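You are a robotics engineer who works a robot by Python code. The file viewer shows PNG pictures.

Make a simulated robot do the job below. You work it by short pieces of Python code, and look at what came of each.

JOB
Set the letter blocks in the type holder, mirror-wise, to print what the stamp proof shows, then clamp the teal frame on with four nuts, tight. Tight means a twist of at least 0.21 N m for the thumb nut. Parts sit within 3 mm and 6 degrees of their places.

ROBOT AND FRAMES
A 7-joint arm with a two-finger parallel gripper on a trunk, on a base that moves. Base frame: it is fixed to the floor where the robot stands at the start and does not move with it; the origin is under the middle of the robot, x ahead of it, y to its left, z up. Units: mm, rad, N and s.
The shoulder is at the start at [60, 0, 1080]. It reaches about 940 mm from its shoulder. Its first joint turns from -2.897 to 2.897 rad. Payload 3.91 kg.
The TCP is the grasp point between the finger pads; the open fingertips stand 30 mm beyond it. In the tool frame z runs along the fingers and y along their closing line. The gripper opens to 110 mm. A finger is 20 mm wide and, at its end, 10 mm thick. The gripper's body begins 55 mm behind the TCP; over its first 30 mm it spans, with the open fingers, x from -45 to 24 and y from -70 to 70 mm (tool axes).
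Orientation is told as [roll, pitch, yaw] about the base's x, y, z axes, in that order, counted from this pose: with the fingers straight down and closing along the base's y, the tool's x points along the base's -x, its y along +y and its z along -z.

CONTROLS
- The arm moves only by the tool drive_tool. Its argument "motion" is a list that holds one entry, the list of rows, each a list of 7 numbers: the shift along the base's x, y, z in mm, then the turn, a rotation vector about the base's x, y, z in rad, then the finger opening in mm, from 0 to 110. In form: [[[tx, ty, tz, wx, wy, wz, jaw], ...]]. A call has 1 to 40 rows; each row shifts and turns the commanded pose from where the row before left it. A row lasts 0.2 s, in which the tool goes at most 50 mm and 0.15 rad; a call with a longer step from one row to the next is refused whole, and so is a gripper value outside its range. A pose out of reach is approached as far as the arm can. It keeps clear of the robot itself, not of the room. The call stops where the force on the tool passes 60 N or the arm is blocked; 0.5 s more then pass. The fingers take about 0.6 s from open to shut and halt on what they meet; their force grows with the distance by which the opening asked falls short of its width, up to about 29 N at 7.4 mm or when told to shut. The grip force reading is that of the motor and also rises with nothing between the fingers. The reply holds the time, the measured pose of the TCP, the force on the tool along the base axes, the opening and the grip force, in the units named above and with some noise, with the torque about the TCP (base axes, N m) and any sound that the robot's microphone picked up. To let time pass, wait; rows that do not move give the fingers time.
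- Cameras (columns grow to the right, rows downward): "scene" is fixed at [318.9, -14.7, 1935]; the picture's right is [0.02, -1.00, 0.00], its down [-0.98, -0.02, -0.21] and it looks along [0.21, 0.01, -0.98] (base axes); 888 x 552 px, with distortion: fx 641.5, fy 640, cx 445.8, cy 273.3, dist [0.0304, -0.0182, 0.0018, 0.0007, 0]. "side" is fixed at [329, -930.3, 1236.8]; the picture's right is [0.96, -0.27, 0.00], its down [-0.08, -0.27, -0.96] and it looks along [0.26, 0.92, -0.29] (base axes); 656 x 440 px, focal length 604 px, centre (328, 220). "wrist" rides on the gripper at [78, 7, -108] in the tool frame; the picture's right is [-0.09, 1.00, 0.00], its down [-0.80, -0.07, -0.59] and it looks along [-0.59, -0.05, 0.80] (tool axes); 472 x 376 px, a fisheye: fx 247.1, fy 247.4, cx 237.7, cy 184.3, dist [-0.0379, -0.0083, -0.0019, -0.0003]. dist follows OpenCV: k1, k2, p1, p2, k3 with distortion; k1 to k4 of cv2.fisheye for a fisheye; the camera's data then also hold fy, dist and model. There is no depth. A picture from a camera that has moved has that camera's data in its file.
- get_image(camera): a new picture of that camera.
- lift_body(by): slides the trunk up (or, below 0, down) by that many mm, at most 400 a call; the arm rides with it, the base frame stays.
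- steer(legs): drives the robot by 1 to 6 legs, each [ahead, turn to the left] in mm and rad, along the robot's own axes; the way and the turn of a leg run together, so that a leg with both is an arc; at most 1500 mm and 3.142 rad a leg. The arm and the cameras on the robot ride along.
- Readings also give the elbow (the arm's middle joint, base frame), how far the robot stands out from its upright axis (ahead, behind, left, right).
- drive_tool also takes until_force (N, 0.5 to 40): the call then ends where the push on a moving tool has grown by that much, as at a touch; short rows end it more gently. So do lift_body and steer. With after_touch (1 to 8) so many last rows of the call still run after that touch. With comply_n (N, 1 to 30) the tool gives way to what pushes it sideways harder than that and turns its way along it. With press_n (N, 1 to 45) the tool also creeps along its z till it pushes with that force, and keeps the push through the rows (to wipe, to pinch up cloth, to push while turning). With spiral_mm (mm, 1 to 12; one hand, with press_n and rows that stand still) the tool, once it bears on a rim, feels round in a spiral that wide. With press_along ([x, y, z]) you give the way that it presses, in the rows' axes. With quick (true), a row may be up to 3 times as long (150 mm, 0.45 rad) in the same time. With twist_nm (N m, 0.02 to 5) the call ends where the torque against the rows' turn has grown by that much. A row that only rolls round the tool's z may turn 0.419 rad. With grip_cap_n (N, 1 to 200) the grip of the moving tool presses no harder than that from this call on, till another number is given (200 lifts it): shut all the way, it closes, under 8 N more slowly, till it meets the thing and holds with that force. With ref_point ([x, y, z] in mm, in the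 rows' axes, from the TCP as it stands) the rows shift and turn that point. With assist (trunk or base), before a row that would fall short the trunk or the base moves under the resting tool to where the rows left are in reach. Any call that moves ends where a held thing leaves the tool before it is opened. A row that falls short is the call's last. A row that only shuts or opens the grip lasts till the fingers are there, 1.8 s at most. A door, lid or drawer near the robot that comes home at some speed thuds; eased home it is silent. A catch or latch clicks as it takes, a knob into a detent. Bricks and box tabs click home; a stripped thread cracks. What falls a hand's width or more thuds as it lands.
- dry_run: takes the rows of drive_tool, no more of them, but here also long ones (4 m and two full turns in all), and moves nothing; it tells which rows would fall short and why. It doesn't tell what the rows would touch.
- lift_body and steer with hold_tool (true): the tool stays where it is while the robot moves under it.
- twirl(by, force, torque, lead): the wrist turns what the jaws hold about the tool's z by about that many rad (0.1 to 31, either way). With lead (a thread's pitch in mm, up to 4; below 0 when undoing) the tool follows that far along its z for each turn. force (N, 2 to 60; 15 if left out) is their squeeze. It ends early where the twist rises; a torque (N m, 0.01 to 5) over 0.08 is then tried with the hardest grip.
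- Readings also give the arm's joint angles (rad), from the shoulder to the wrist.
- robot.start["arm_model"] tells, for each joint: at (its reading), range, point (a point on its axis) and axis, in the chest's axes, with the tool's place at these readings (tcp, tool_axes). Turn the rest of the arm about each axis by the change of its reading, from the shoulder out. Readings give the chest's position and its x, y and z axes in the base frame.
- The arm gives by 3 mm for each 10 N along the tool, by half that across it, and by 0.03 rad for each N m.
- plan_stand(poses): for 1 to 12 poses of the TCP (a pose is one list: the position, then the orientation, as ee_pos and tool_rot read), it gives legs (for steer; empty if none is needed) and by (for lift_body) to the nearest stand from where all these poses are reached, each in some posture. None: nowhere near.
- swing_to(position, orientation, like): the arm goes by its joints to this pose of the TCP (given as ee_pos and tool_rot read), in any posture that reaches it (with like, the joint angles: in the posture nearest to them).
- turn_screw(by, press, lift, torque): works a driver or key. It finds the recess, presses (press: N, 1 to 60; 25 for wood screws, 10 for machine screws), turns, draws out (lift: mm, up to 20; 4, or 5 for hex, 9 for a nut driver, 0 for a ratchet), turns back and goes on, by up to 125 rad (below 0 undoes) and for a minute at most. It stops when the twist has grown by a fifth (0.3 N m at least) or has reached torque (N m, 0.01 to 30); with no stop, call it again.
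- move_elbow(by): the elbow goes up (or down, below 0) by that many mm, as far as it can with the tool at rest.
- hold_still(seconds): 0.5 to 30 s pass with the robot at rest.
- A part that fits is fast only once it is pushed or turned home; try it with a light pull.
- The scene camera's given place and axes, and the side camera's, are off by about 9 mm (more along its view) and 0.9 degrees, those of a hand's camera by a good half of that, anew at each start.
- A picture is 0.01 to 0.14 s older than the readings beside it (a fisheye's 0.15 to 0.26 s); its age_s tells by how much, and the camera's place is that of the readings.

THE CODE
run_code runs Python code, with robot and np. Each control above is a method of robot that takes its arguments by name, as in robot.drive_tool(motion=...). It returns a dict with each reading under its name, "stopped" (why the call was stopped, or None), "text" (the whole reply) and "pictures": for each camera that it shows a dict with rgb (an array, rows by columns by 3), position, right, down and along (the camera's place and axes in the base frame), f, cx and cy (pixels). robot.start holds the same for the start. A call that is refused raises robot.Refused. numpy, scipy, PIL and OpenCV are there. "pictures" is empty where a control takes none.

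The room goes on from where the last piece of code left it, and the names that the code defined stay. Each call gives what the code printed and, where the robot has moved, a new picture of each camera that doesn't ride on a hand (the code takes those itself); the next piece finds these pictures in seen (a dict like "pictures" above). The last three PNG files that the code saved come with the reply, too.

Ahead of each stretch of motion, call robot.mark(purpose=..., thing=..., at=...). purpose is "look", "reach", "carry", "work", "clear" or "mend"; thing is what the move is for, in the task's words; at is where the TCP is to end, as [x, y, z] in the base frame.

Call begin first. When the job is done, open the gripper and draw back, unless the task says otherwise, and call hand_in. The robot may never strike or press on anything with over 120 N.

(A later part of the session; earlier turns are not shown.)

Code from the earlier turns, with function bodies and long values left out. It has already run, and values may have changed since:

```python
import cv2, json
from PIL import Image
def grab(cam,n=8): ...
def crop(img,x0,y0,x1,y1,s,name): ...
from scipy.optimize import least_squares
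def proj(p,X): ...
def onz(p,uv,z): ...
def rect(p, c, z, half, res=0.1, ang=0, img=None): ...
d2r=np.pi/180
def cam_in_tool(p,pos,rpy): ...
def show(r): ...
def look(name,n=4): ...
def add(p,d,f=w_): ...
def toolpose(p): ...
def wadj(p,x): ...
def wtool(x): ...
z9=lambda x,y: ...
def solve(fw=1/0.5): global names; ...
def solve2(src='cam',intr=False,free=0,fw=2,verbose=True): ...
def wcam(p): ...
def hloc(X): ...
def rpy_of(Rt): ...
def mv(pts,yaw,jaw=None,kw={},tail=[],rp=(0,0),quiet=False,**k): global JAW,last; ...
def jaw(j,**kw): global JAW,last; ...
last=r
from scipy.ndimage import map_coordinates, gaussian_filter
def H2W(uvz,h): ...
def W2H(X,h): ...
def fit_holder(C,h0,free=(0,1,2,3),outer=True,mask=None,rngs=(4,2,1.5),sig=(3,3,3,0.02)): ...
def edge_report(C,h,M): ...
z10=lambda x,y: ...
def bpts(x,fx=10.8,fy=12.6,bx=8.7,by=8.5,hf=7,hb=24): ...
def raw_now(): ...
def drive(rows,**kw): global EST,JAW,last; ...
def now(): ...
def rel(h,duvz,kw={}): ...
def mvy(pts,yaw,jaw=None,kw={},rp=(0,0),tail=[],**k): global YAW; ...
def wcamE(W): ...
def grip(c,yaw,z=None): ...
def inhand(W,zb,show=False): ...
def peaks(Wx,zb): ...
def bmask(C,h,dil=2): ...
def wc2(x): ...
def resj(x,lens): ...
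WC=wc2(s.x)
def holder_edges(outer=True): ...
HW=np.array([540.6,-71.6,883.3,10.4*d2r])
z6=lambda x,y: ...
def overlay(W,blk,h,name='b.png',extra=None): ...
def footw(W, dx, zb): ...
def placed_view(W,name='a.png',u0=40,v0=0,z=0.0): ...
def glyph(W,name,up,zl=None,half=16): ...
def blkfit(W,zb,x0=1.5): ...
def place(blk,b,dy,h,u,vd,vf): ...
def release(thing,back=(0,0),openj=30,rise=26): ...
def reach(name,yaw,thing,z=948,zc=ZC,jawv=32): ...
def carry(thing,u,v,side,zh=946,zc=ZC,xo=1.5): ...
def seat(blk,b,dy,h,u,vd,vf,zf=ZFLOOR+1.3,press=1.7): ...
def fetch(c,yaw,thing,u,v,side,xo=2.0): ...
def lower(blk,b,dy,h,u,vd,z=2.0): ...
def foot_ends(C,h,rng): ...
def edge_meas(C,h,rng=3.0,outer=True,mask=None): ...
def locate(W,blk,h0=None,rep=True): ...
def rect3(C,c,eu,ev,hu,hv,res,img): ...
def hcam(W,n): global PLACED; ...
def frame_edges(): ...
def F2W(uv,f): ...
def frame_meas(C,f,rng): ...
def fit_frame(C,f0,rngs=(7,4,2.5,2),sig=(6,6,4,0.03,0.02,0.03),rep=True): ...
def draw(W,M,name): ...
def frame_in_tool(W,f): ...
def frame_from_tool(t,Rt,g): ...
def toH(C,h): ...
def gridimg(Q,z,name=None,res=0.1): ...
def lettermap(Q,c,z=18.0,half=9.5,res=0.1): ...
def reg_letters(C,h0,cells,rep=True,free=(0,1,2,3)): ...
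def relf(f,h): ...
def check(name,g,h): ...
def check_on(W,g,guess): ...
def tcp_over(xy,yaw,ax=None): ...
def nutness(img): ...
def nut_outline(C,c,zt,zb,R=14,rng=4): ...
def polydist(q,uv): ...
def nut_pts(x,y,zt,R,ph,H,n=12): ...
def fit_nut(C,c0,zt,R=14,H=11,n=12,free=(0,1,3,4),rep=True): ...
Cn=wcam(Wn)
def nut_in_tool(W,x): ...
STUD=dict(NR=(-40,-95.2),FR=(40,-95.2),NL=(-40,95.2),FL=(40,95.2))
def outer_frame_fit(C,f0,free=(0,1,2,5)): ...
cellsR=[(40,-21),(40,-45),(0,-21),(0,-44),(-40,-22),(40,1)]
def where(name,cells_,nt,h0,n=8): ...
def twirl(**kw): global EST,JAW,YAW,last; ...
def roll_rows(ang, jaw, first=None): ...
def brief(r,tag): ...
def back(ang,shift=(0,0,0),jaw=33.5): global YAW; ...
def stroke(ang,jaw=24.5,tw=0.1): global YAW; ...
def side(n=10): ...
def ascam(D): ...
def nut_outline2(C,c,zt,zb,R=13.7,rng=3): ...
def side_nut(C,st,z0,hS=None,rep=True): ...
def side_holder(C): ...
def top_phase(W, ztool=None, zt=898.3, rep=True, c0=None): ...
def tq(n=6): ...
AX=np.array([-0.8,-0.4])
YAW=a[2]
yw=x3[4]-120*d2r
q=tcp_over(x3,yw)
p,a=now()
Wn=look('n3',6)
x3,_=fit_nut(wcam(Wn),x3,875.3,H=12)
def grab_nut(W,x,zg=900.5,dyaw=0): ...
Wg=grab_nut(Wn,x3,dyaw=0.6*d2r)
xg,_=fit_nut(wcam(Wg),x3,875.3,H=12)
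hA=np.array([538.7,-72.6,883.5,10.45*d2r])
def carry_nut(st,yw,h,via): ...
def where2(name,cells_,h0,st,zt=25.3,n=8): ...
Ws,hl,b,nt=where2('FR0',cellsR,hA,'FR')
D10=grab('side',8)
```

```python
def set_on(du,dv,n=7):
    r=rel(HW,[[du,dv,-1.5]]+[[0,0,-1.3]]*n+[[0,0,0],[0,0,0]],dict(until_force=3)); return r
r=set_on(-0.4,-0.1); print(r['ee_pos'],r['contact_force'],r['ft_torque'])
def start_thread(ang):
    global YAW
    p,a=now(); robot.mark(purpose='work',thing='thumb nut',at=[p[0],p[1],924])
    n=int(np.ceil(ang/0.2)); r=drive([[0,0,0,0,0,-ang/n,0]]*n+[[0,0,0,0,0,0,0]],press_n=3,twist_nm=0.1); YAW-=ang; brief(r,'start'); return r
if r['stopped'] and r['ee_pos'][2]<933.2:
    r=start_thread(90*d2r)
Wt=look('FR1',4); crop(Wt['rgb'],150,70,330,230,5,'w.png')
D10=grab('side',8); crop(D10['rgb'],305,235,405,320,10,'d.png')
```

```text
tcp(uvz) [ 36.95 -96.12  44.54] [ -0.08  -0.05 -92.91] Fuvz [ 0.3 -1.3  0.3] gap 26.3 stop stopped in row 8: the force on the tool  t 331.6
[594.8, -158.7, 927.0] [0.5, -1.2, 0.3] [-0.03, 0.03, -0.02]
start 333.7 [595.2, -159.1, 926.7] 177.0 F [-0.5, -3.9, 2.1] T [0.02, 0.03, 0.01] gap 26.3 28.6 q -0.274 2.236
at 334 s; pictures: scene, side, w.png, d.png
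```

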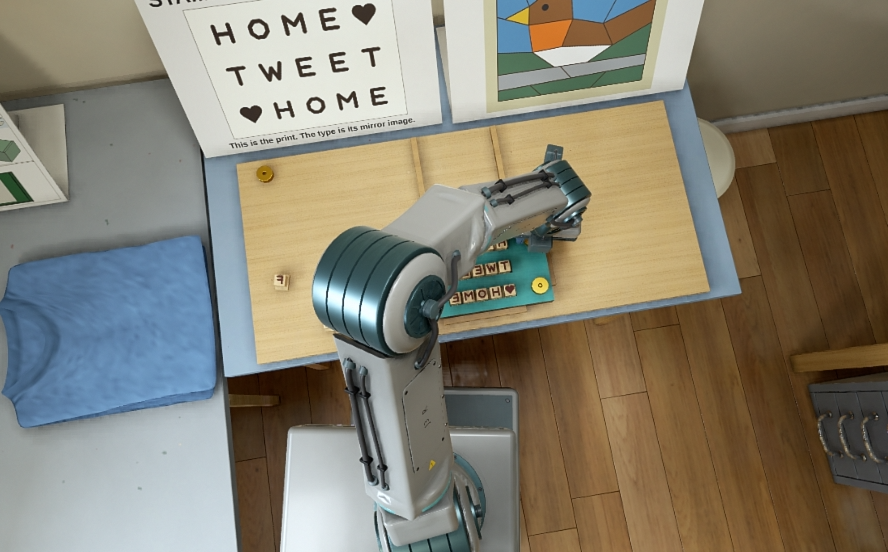

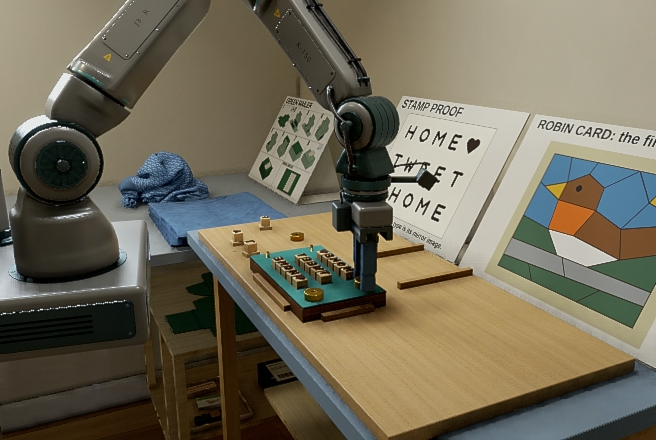

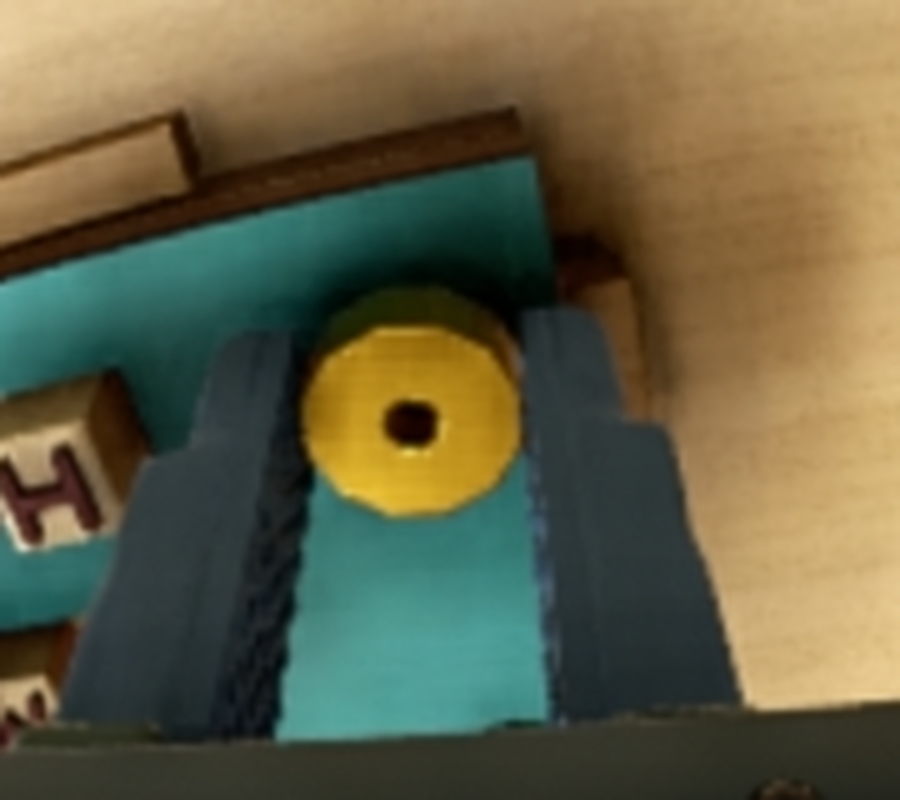

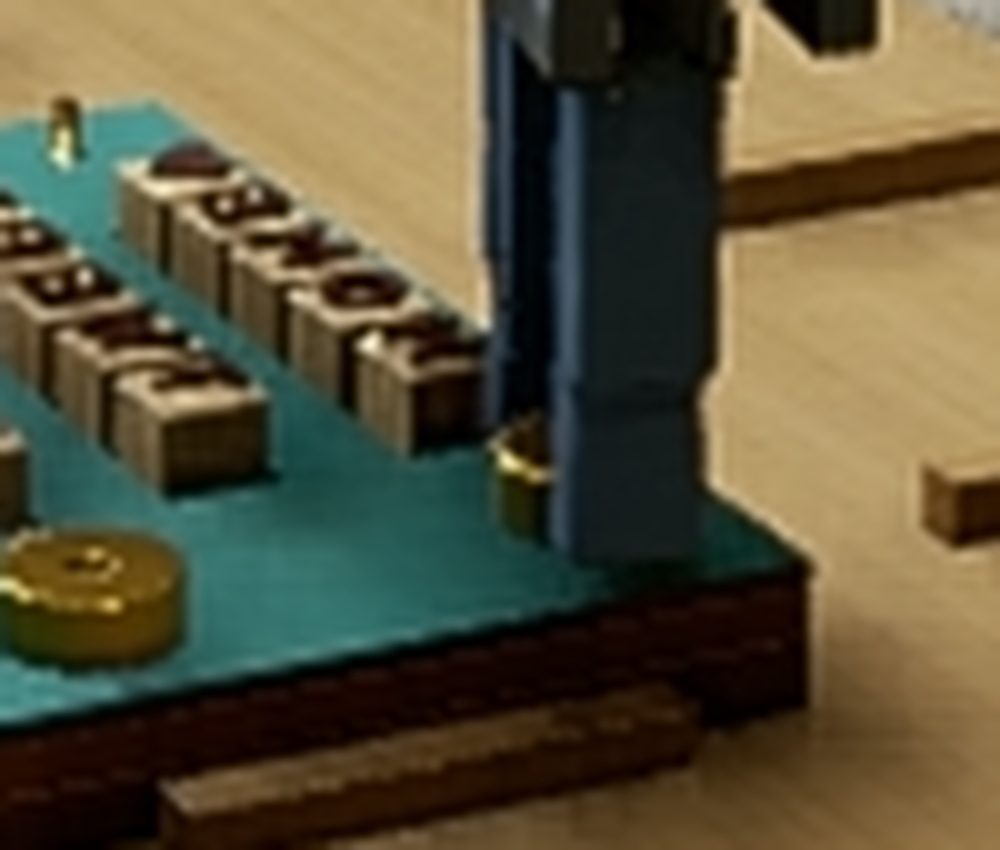

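```python
def run_down(first_shift,ang=300,nmax=5,dz=-0.55):
    global YAW
    for i in range(nmax):
        r=back(ang*d2r,first_shift if i==0 else (0,0,dz)); brief(r,'back  ')
        if r['stopped']: return r
        r=stroke(ang*d2r,tw=0.08)
        if r['stopped']: break
    return r
r=run_down((0,-0.6,0.2))
r=robot.hold_still(seconds=0.5) if False else r
Wt=look('FR2',4); top_phase(Wt,25.3); crop(Wt['rgb'],150,70,330,230,5,'w.png')
D10=grab('side',8); crop(D10['rgb'],305,235,405,320,10,'d.png')
```

```text
back   337.8 [595.2, -158.6, 926.5] 117.6 F [-0.2, -0.5, 0.2] T [0.03, -0.01, -0.01] gap 33.4 0.1 q 0.768 -2.046 
stroke 341.5 [595.2, -158.1, 926.2] 177.5 F [2.7, 0.2, 0.3] T [0.01, -0.08, -0.03] gap 26.7 6.9 q -0.269 2.225 
back   345.2 [596.3, -157.5, 925.6] 117.6 F [0.8, -0.7, -0.9] T [0.01, 0.0, -0.01] gap 33.7 0.0 q 0.77 -2.044 
stroke 349.6 [596.6, -157.8, 925.3] 177.3 F [-0.2, 0.4, 0.4] T [-0.04, -0.03, 0.01] gap 26.8 8.5 q -0.271 2.229 
back   354.0 [596.0, -158.0, 925.1] 117.5 F [-0.2, -0.2, -0.1] T [-0.01, -0.01, 0.01] gap 33.9 0.1 q 0.764 -2.037 
stroke 357.7 [595.6, -157.6, 924.2] 177.3 F [-0.5, -0.9, 0.3] T [0.08, 0.01, 0.01] gap 26.7 8.8 q -0.274 2.225 
back   361.8 [595.3, -157.1, 924.4] 117.6 F [-0.5, 0.1, 0.3] T [0.01, 0.0, 0.01] gap 33.7 0.1 q 0.766 -2.035 
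stroke 365.9 [595.6, -157.7, 923.7] 177.5 F [0.5, 0.0, -0.6] T [-0.05, -0.03, -0.01] gap 26.6 8.7 q -0.269 2.225 
back   370.0 [595.1, -158.1, 924.4] 117.5 F [0.0, 0.3, -0.3] T [0.0, -0.01, -0.01] gap 33.6 0.0 q 0.77 -2.037 
stroke 372.7 [594.7, -158.5, 923.5] -43.3 F [-0.3, 0.0, -0.6] T [-0.01, -0.02, -0.01] gap 26.9 9.1 q 0.195 0.241 stopped in row 10: the torque grew by the amount asked; the commanded pose is now the measured one
  nut top in tool [-1.14 -0.29] 25.3 flat r 13.78 flats off by (about tool z) 14.1 n 91 cost 59.2
at 373 s; pictures: scene, side, w.png, d.png
```

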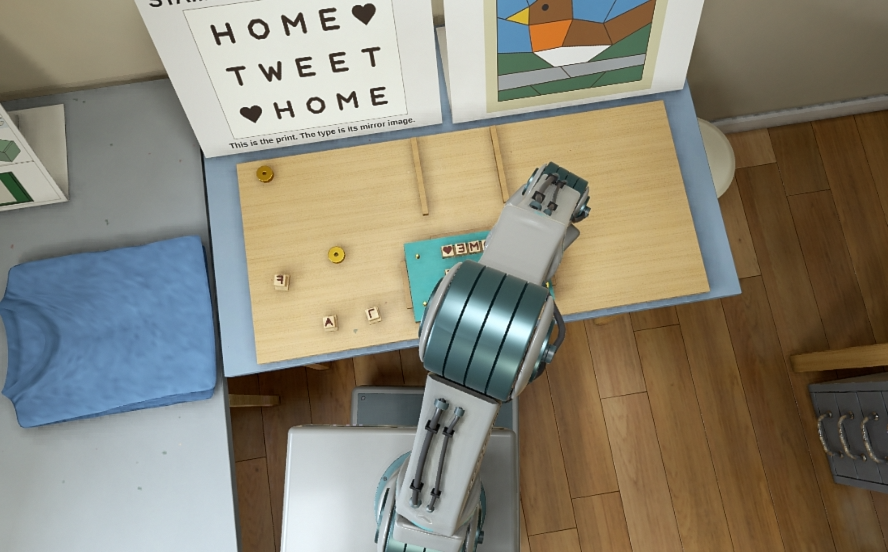

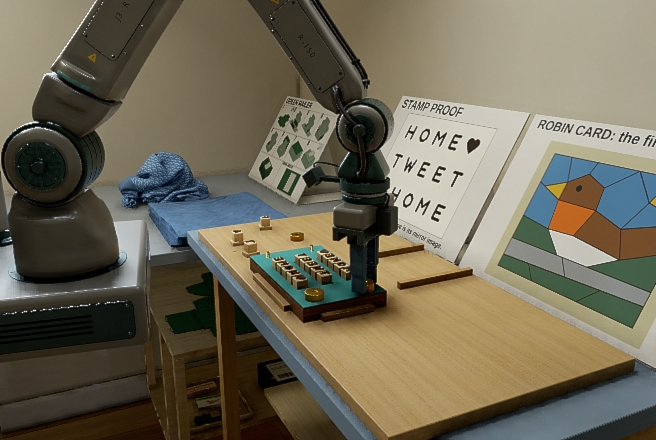

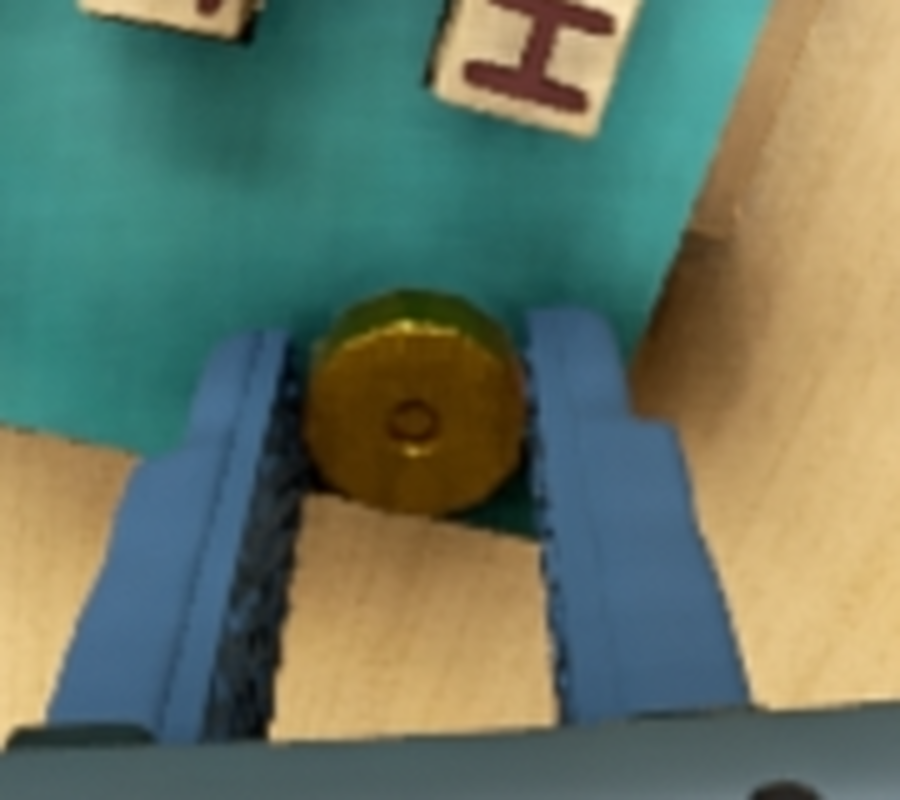

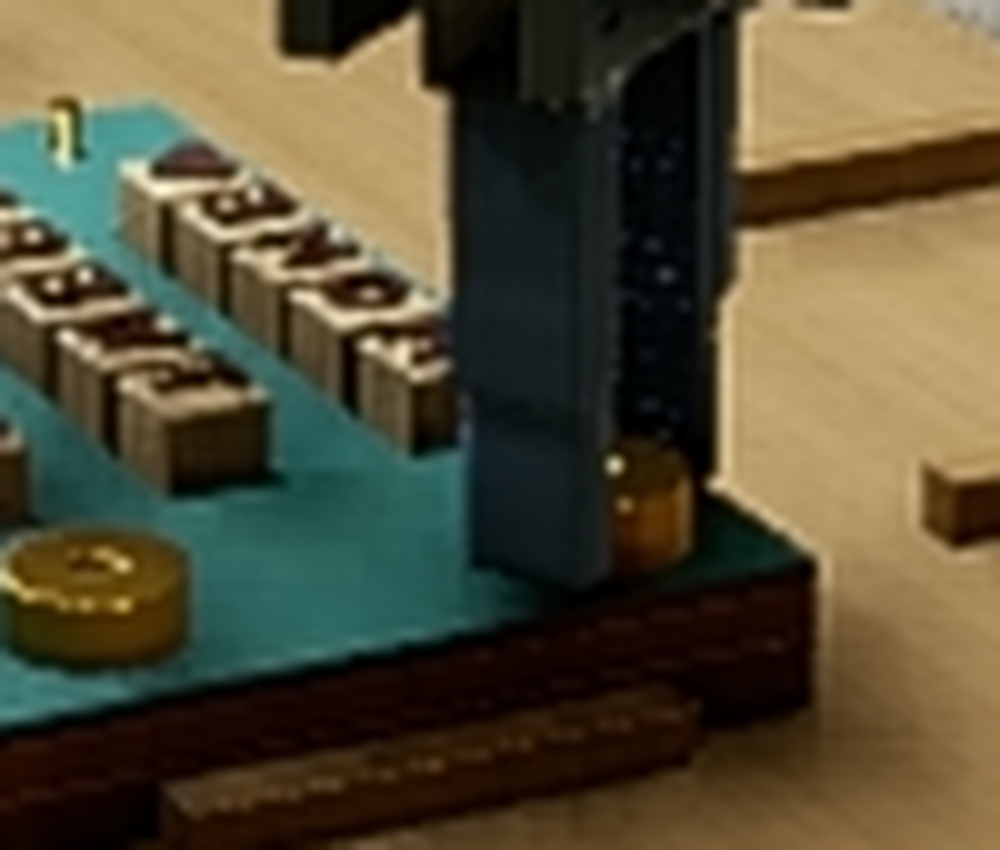

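```python
Wt=look('FR3',6); nt,ph=top_phase(Wt,25.3); crop(Wt['rgb'],150,70,330,230,5,'w.png'); print(Wt.get('age_s'), rpy_of(toolpose(Wt)[1])/d2r)
```

```text
nut top in tool [-1.14 -0.31] 25.3 flat r 13.78 flats off by (about tool z) 14.2 n 91 cost 59.4
0.209 [  0.26651996  -0.29521437 -43.26790027]
at 373 s; pictures: w.png
```

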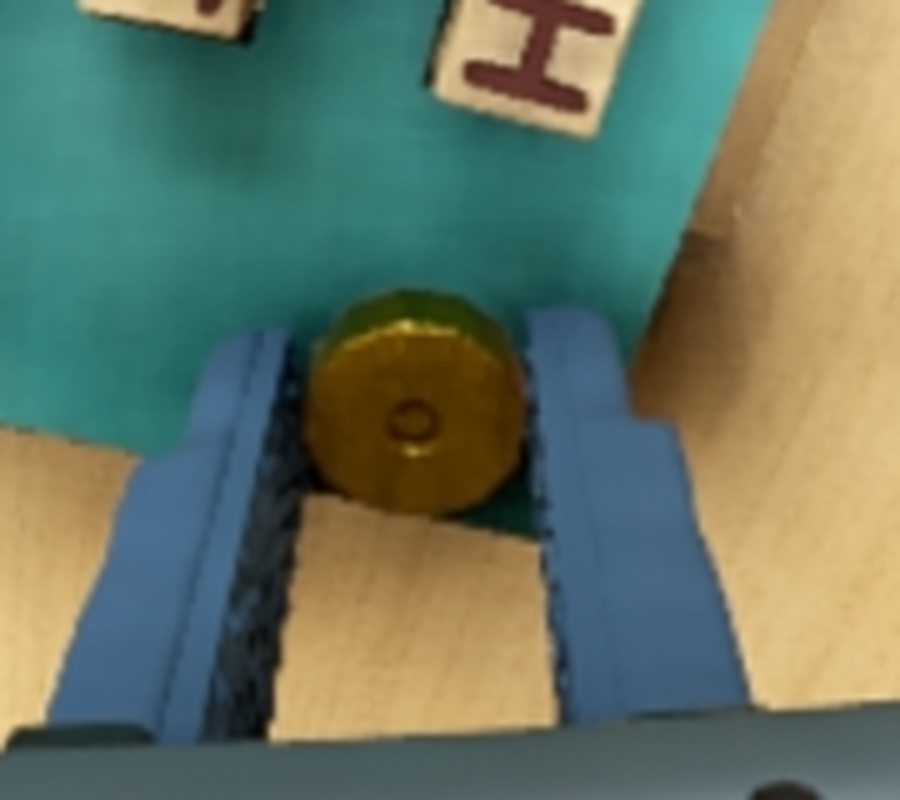

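```python
def tighten(target=0.31,nmax=12):
    global YAW
    r=drive([[0,0,0,0,0,0,0]]); brief(r,'shut'); T=r['ft_torque'][2]
    for i in range(nmax):
        a=0.04 if T<0.15 else 0.02
        r=drive([[0,0,0,0,0,-a,0]]*3); brief(r,'step'); T=r['ft_torque'][2]
        if T>=target or r['stopped']: break
    r=robot.hold_still(seconds=0.5); brief(r,'hold'); YAW=now()[1][2]; return r
r=tighten()
Wt=look('FR4',6); nt,ph=top_phase(Wt,25.3); crop(Wt['rgb'],150,70,330,230,5,'w.png')
```

```text
shut 373.5 [594.7, -158.4, 923.5] -43.1 F [0.26, -0.76, 0.27] T [-0.05, 0.09, -0.05] gap 26.6 27.5 q 0.195 0.241 
step 374.6 [594.9, -158.4, 923.5] -49.6 F [-0.5, -0.5, 0.2] T [0.03, 0.03, 0.33] gap 26.6 27.3 q 0.171 0.333 
hold 375.1 [594.8, -158.4, 923.5] -49.7 F [-0.13, -0.77, 0.4] T [0.1, -0.1, 0.23] gap 26.6 27.8 q 0.171 0.335 
  nut top in tool [-0.63 -0.31] 25.3 flat r 13.78 flats off by (about tool z) -4.3 n 95 cost 82.8
at 375 s; pictures: scene, side, w.png
```

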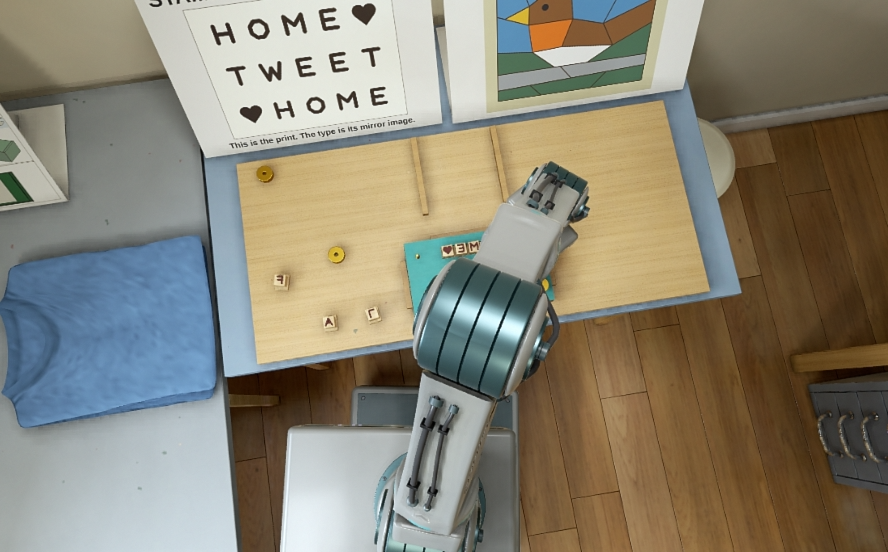

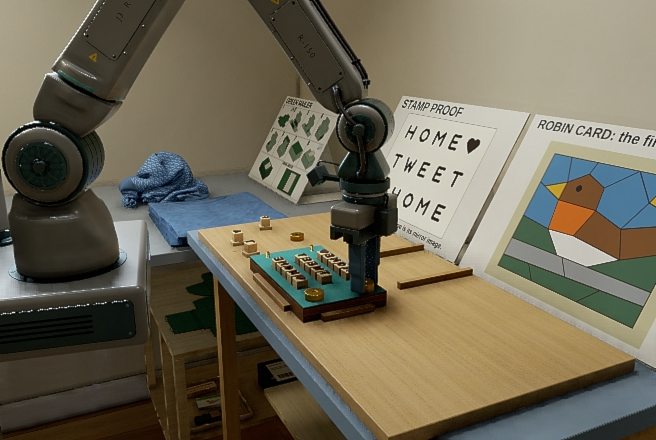

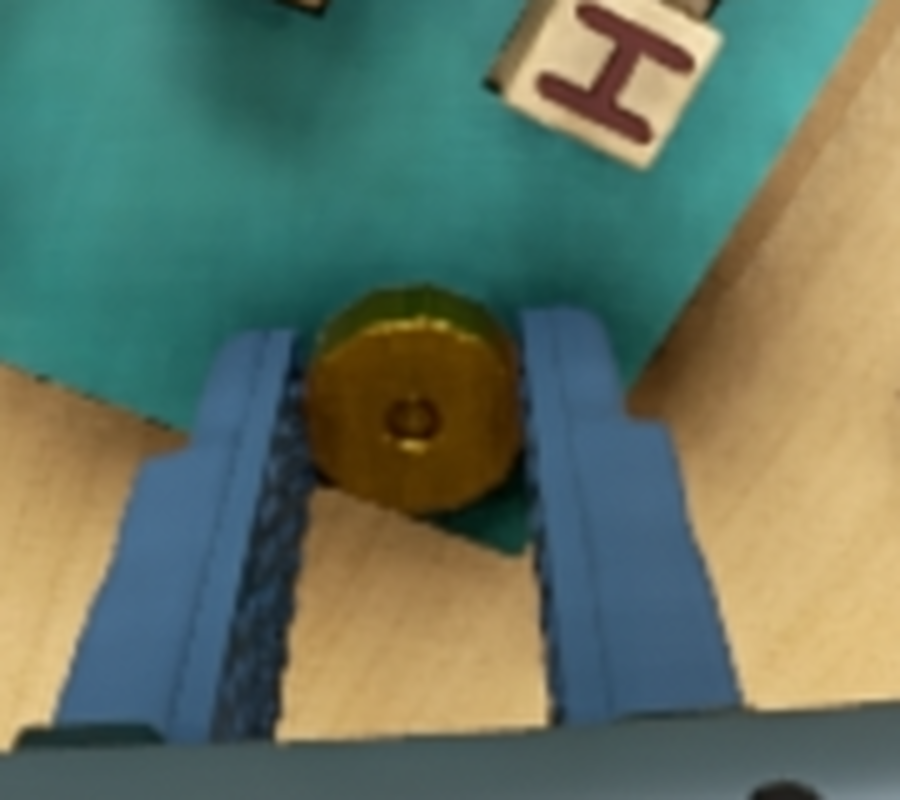

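```python
for i in range(3):
    r=drive([[0,0,0,0,0,-0.02,0]]*3); brief(r,'step')
    if r['ft_torque'][2]>=0.34 or r['stopped']: break
r=robot.hold_still(seconds=0.5); brief(r,'hold'); YAW=now()[1][2]
Wt=look('FR5',6); nt,ph=top_phase(Wt,25.3); crop(Wt['rgb'],150,70,330,230,5,'w.png')
```

```text
step 376.6 [594.3, -158.7, 923.6] -53.1 F [-0.5, 0.3, -0.4] T [-0.04, -0.03, 0.26] gap 26.6 27.5 q 0.157 0.384 
step 377.6 [594.6, -159.0, 924.6] -56.3 F [-1.3, 0.7, -0.4] T [0.01, 0.03, 0.29] gap 26.9 28.1 q 0.154 0.421 
step 378.4 [594.8, -159.0, 924.7] -59.9 F [-2.3, -2.8, 0.5] T [-0.06, 0.03, 0.27] gap 26.6 29.4 q 0.134 0.482 
hold 378.9 [594.8, -158.9, 924.7] -60.3 F [-2.51, -2.62, 0.06] T [-0.1, 0.11, 0.22] gap 26.6 28.7 q 0.133 0.485 
  nut top in tool [-0.15 -0.38] 25.3 flat r 13.8 flats off by (about tool z) -10.7 n 91 cost 58.7
at 379 s; pictures: scene, side, w.png
```

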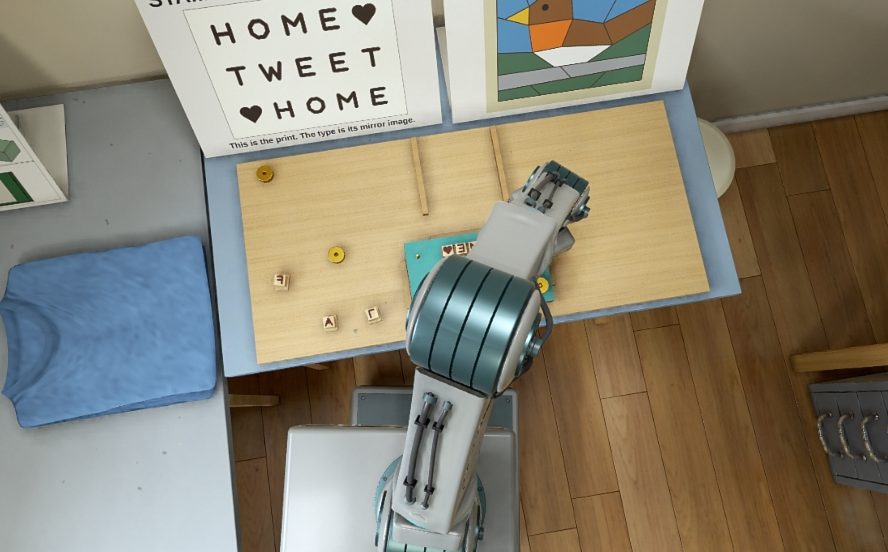

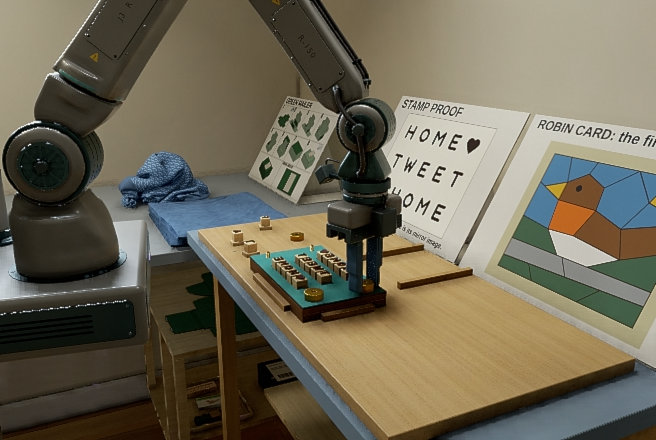

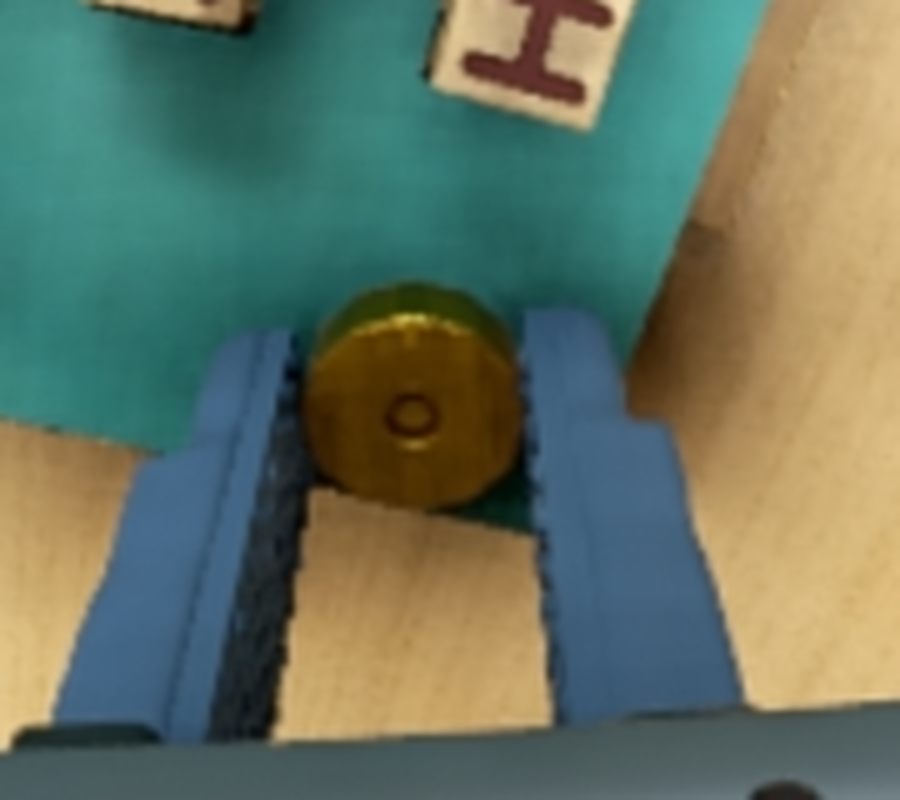

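```python
r=drive([[0,0,0,0,0,0,31],[-0.3,-0.2,-1.0,0,0,0.09,31],[0,0,0,0,0,0.095,31],[0,0,0,0,0,0,31],[0,0,0,0,0,0,31]]); brief(r,'back')
Wt=look('FR6',6); nt,ph=top_phase(Wt,25.3); crop(Wt['rgb'],190,110,280,190,10,'w.png')
```

```text
back 380.7 [595.8, -157.7, 924.2] -49.7 F [-0.1, 0.02, 0.0] T [0.02, -0.01, -0.03] gap 30.6 0.1 q 0.176 0.33 
  nut top in tool [-0.49 -0.97] 25.3 flat r 13.73 flats off by (about tool z) -1.6 n 100 cost 57.1
at 381 s; pictures: scene, side, w.png
```

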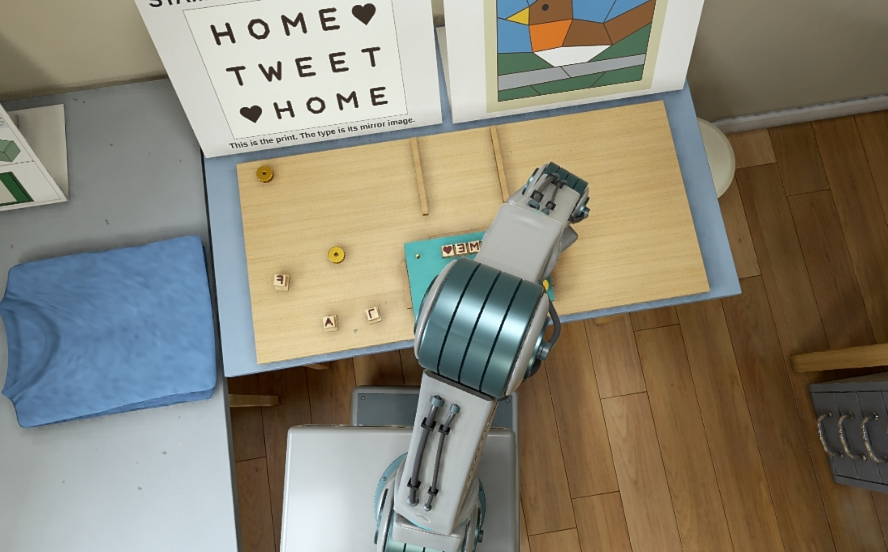

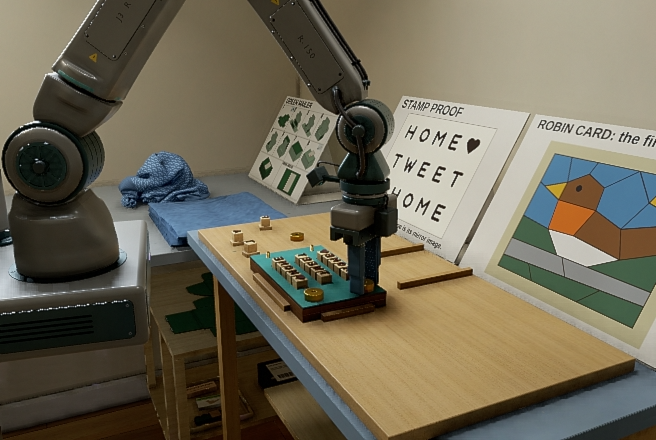

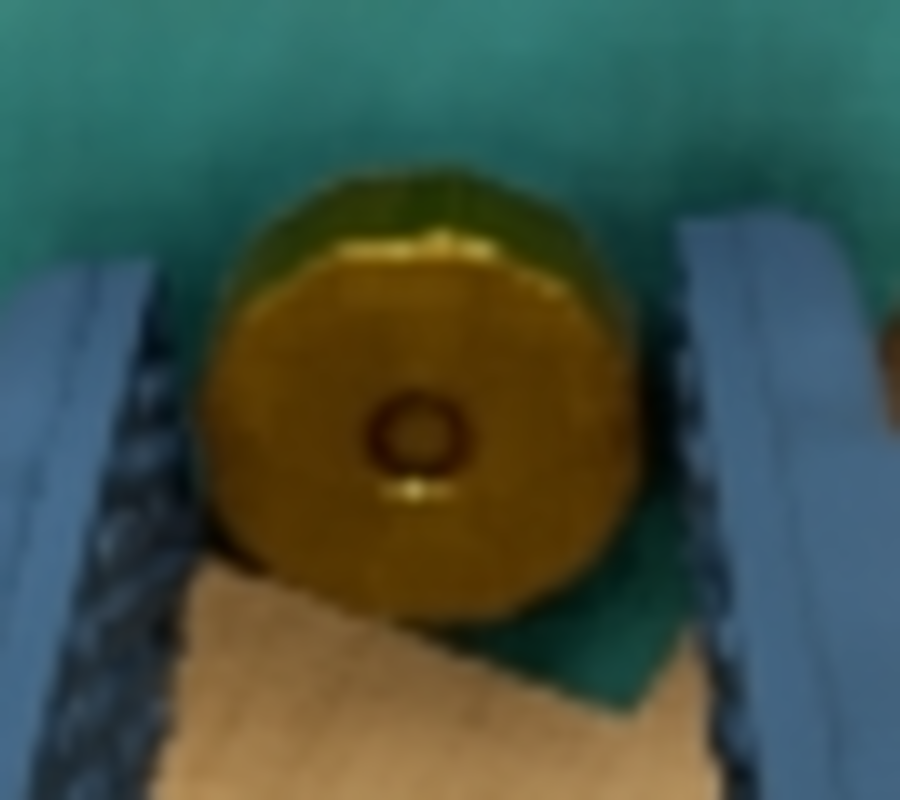

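```python
r=drive([[0,0,0,0,0,0.03,31],[0,0,0,0,0,0,0],[0,0,0,0,0,0,0]]); brief(r,'shut')
for i in range(3):
    r=drive([[0,0,0,0,0,-0.02,0]]*2); brief(r,'step')
    if r['ft_torque'][2]>=0.34 or r['stopped']: break
YAW=now()[1][2]
Wt=look('FR7',6); nt,ph=top_phase(Wt,25.3); crop(Wt['rgb'],190,110,280,190,10,'w.png')
```

```text
shut 381.6 [594.9, -158.8, 923.3] -48.4 F [-0.34, 0.26, 0.34] T [0.04, -0.04, -0.19] gap 26.1 29.2 q 0.18 0.311 
step 382.3 [594.9, -158.8, 923.3] -49.7 F [0.7, 0.1, -0.1] T [-0.01, 0.0, 0.22] gap 26.2 28.9 q 0.175 0.33 
step 382.9 [595.0, -158.9, 923.3] -52.0 F [0.9, -1.1, 1.1] T [-0.02, 0.02, 0.35] gap 26.2 29.0 q 0.164 0.365 
  nut top in tool [-0.65 -0.4 ] 25.3 flat r 13.83 flats off by (about tool z) -4.0 n 93 cost 79.3
at 383 s; pictures: scene, side, w.png
```

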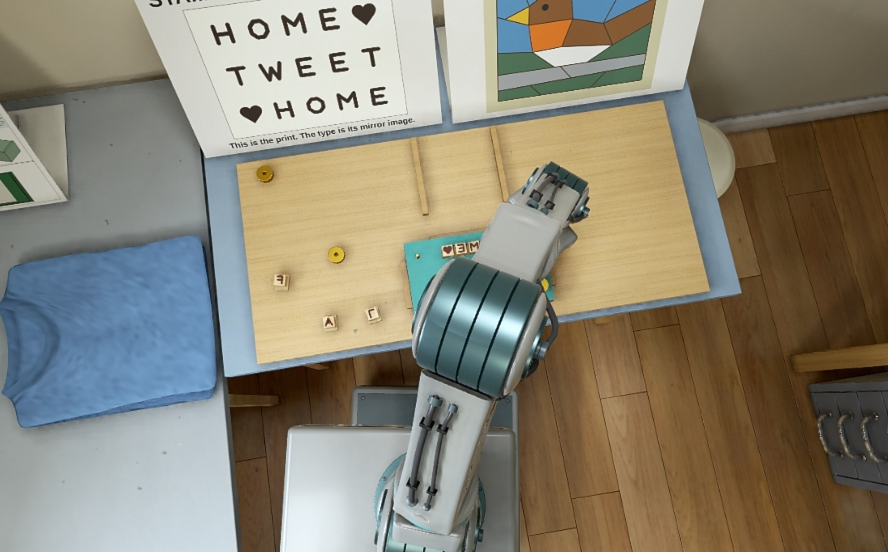

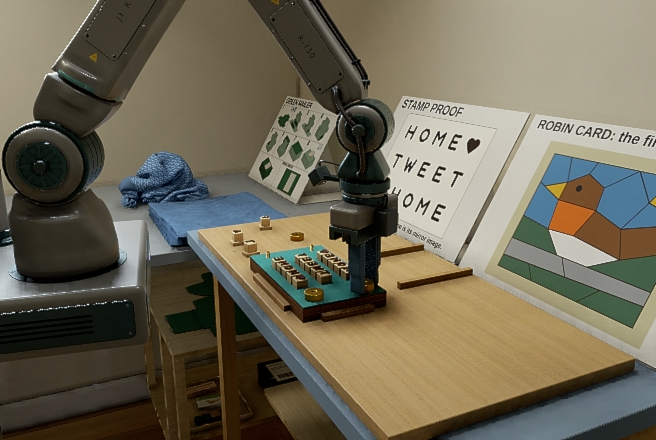

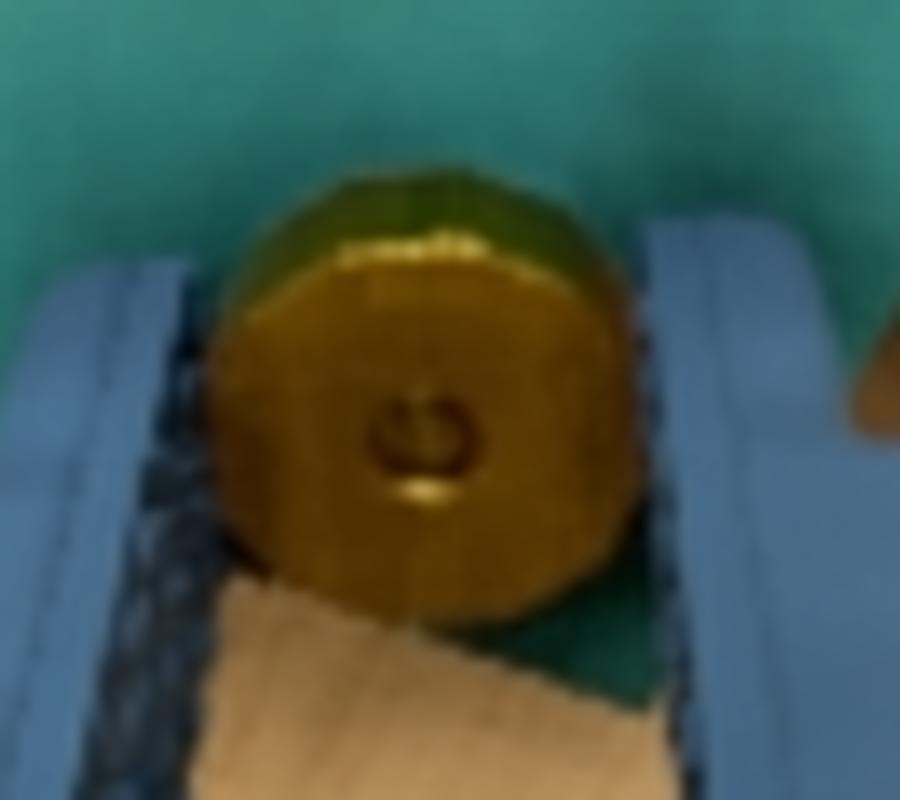

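```python
p,a=now(); YAW=a[2]; robot.mark(purpose='clear',thing='thumb nut',at=[p[0],p[1],p[2]+26])
r=drive([[0,0,0,0,0,0,36],[0,0,7,0,0,0,36],[0,0,19,0,0,0,36]])
yw=105*d2r; q=tcp_over((566.5,166),yw); p,a=now()
robot.mark(purpose='reach',thing='thumb nut',at=[q[0],q[1],900.5])
r=mvy([p+[-2,30,8],np.array([q[0]+6,q[1]-90,955]),np.array([q[0],q[1]-8,932]),np.array([q[0],q[1],917])],yw,jaw=38,tail=[[0,0,0,0,0,0,38]]*3,vmax=40)
Wn=look('n2',6); crop(Wn['rgb'],150,70,330,230,5,'w.png'); x2,_=fit_nut(wcam(Wn),(566.5,166),875.3,H=12); print(nut_in_tool(Wn,x2)); top_phase(Wn,toolpose(Wn)[0][2]-875.3,c0=nut_in_tool(Wn,x2)[:2])
```

```text
at [566.27 165.5  917.58] [  0.18  -0.12 104.83] err [-0.05  0.37  0.58] F [-0.3, -0.1, 0.6] gap 37.6 stop None t 389.3 q [-0.051, 0.506, 0.421, 2.115, -0.358, 0.59, -1.105]
  nut [568.01 166.12 875.3 ] R 13.87 flat dir 16.0 H 12.0 n 131 cost 243.8
[ 0.37502981 -2.13354178 43.22037415]
  nut top in tool [ 0.38 -2.13] 43.2 flat r 13.3 flats off by (about tool z) 0.0 n 0 cost 0.0
at 389 s; pictures: scene, side, w.png
```

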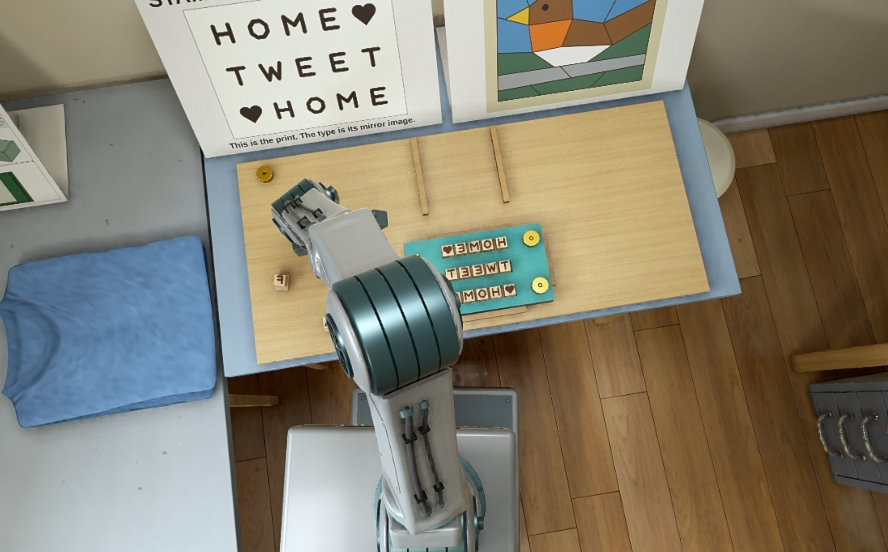

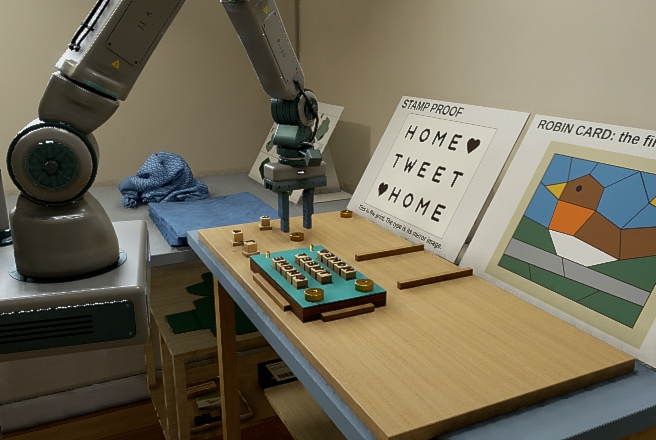

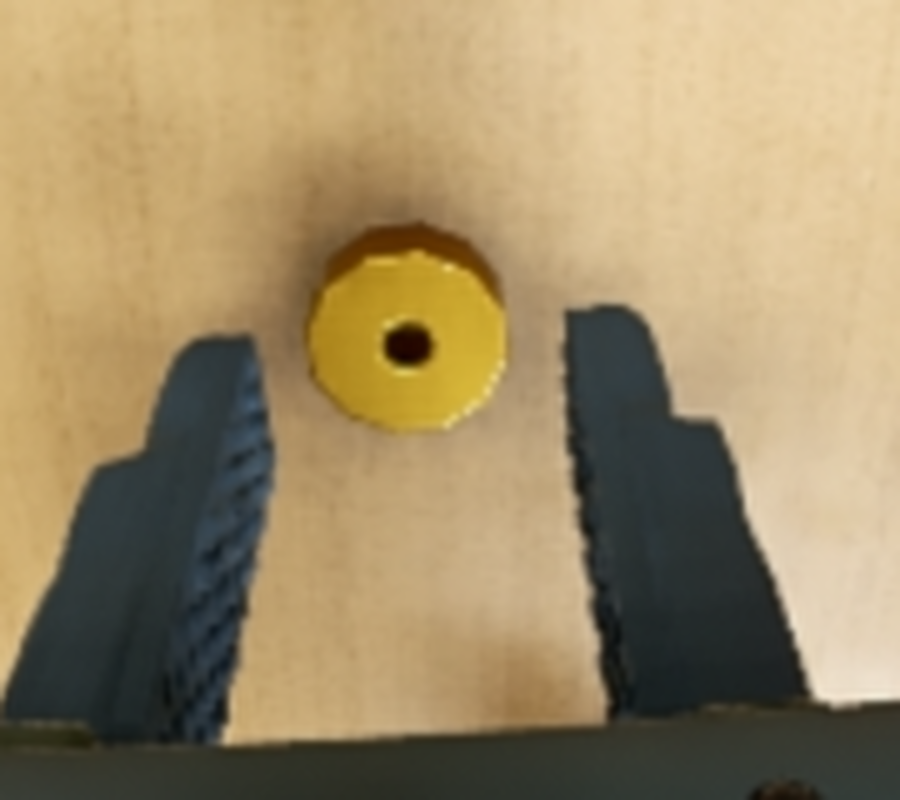

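```python
def top_fit(W,c,zt,sig):
    C=wcam(W); g=sig(W['f32']); c=np.array(c[:2],float); th=np.linspace(0,2*np.pi,144,endpoint=False); rr=np.arange(10.5,17,0.05)
    for it in range(4):
        P=np.stack([c[0]+np.outer(np.cos(th),rr),c[1]+np.outer(np.sin(th),rr),np.full((len(th),len(rr)),zt)],-1); uv=proj(C,P.reshape(-1,3))
        pr=map_coordinates(g,[uv[:,1],uv[:,0]],order=1).reshape(len(th),len(rr)); d=pr[:,:-16]-pr[:,16:]; k=d.argmax(1); rm=rr[8:-8]
        w=np.clip(d-0.6*d.max(1,keepdims=True),0,None)*(abs(rm[None]-rm[k][:,None])<1.0); R_=(w*rm).sum(1)/(w.sum(1)+1e-9)
        ok=(k>0)&(k<len(rm)-1); X=c+np.c_[np.cos(th),np.sin(th)][ok]*R_[ok,None]
        def f(v):
            a=v[3]+np.arange(12)*np.pi/6; return (((X-v[:2])@np.array([np.cos(a),np.sin(a)])).max(1)-v[2])/0.12
        s=min((least_squares(f,[c[0],c[1],13.3,p0],loss='cauchy') for p0 in np.arange(4)*np.pi/24),key=lambda s:s.cost); c=s.x[:2]
    print('  top',c.round(2),'r',round(s.x[2],2),'flat dir',round(s.x[3]/d2r%30,1),'cost',round(s.cost,1)); return np.r_[c,zt,s.x[2],s.x[3]%(np.pi/6)]
x2=top_fit(Wn,x2,875.3,lambda im:im[...,1]-im[...,2]); print(nut_in_tool(Wn,x2))
im=rect(wcam(Wn),x2[:2],875.3,20,0.05).copy(); P=nut_pts(x2[0],x2[1],875.3,x2[3]/np.cos(np.pi/12),x2[4],12)[:12]
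cv2.polylines(im,[np.c_[(20-(P[:,1]-x2[1]))/0.05,(20-(P[:,0]-x2[0]))/0.05].astype(np.int32)],True,(255,0,0),1); Image.fromarray(im).save('a.png')
```

```text
top [567.68 165.46] r 13.35 flat dir 16.7 cost 49.7
[ 0.92419468 -1.64008843 43.22027168]
at 389 s; pictures: a.png
```

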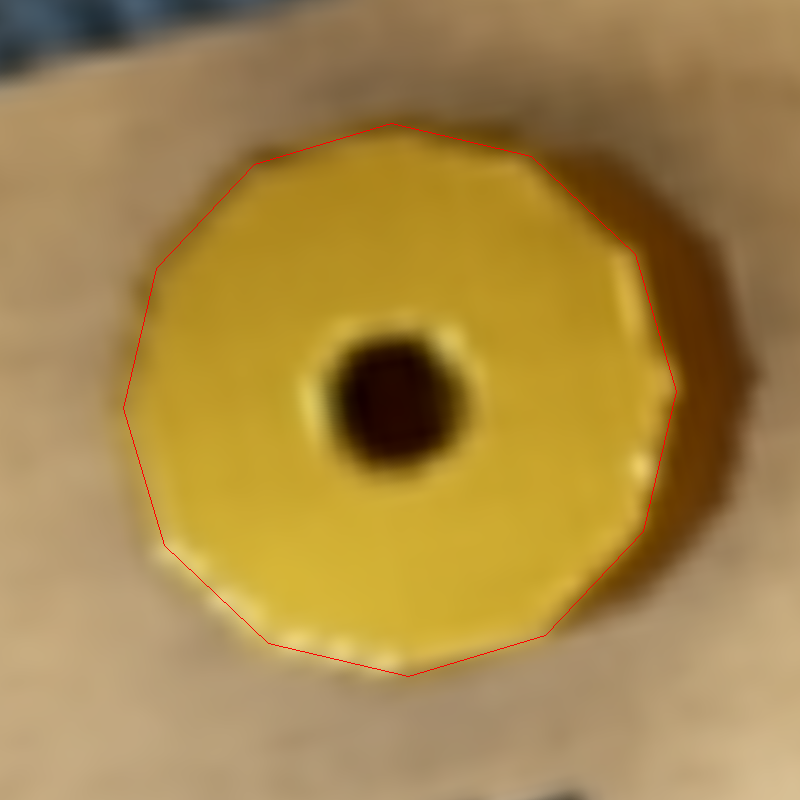

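```python
x2[1]+=0.2
Wg=grab_nut(Wn,x2,dyaw=106.7*d2r-now()[1][2]); print(last['finger_gap'],last['grip_force'])
hB=np.array([538.6,-70.9,883.5,10.3*d2r])
cellsL=[(40,45),(40,23),(0,45),(0,23),(-40,23),(-40,45),(40,1),(0,1)]
if 25.5<last['finger_gap']<27.3:
    r=carry_nut('FL',YAW,hB,947)
    Ws,hl,b,nt=where2('FL0',cellsL,hB,'FL'); crop(Ws['rgb'],60,0,420,230,3,'w.png')
    D10=grab('side',8); crop(D10['rgb'],265,200,365,285,10,'d.png')
```

```text
at [567.59 164.74 900.48] [ -0.18  -0.03 107.24] err [-0.25  0.12 -0.02] F [0.0, 0.5, 0.1] gap 26.1 stop None t 390.9 q [-0.07, 0.545, 0.398, 2.124, -0.403, 0.543, -1.107]
26.1 28.7
at [560.03  29.42 937.5 ] [  0.3    0.17 106.74] err [-0.75  0.38  0.  ] F [0.0, 0.4, -0.9] gap 26.1 stop None t 393.0 q [0.312, 0.393, 0.449, 2.236, -0.318, 0.576, -1.489]
  nut top in tool [-0.41 -0.51] 25.3 flat r 13.37 flats off by (about tool z) -0.6 n 72 cost 29.6
  frame [539.86 -71.13 887.74] 10.08 {12: (48, 0.0), 13: (66, -0.0), 14: (20, 0.0)}
holder [539.66 -70.64 883.26] 9.88 [((40, 23), [0.05, -0.02]), ((0, 23), [-0.11, 0.07]), ((-40, 23), [0.1, -0.05]), ((0, 1), [-0.03, 0.01])]
  nut bottom from stud: by letters [-3.56  0.93 16.94] by frame [-3.34  1.32 15.46]
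at 393 s; pictures: scene, side, w.png, d.png
```

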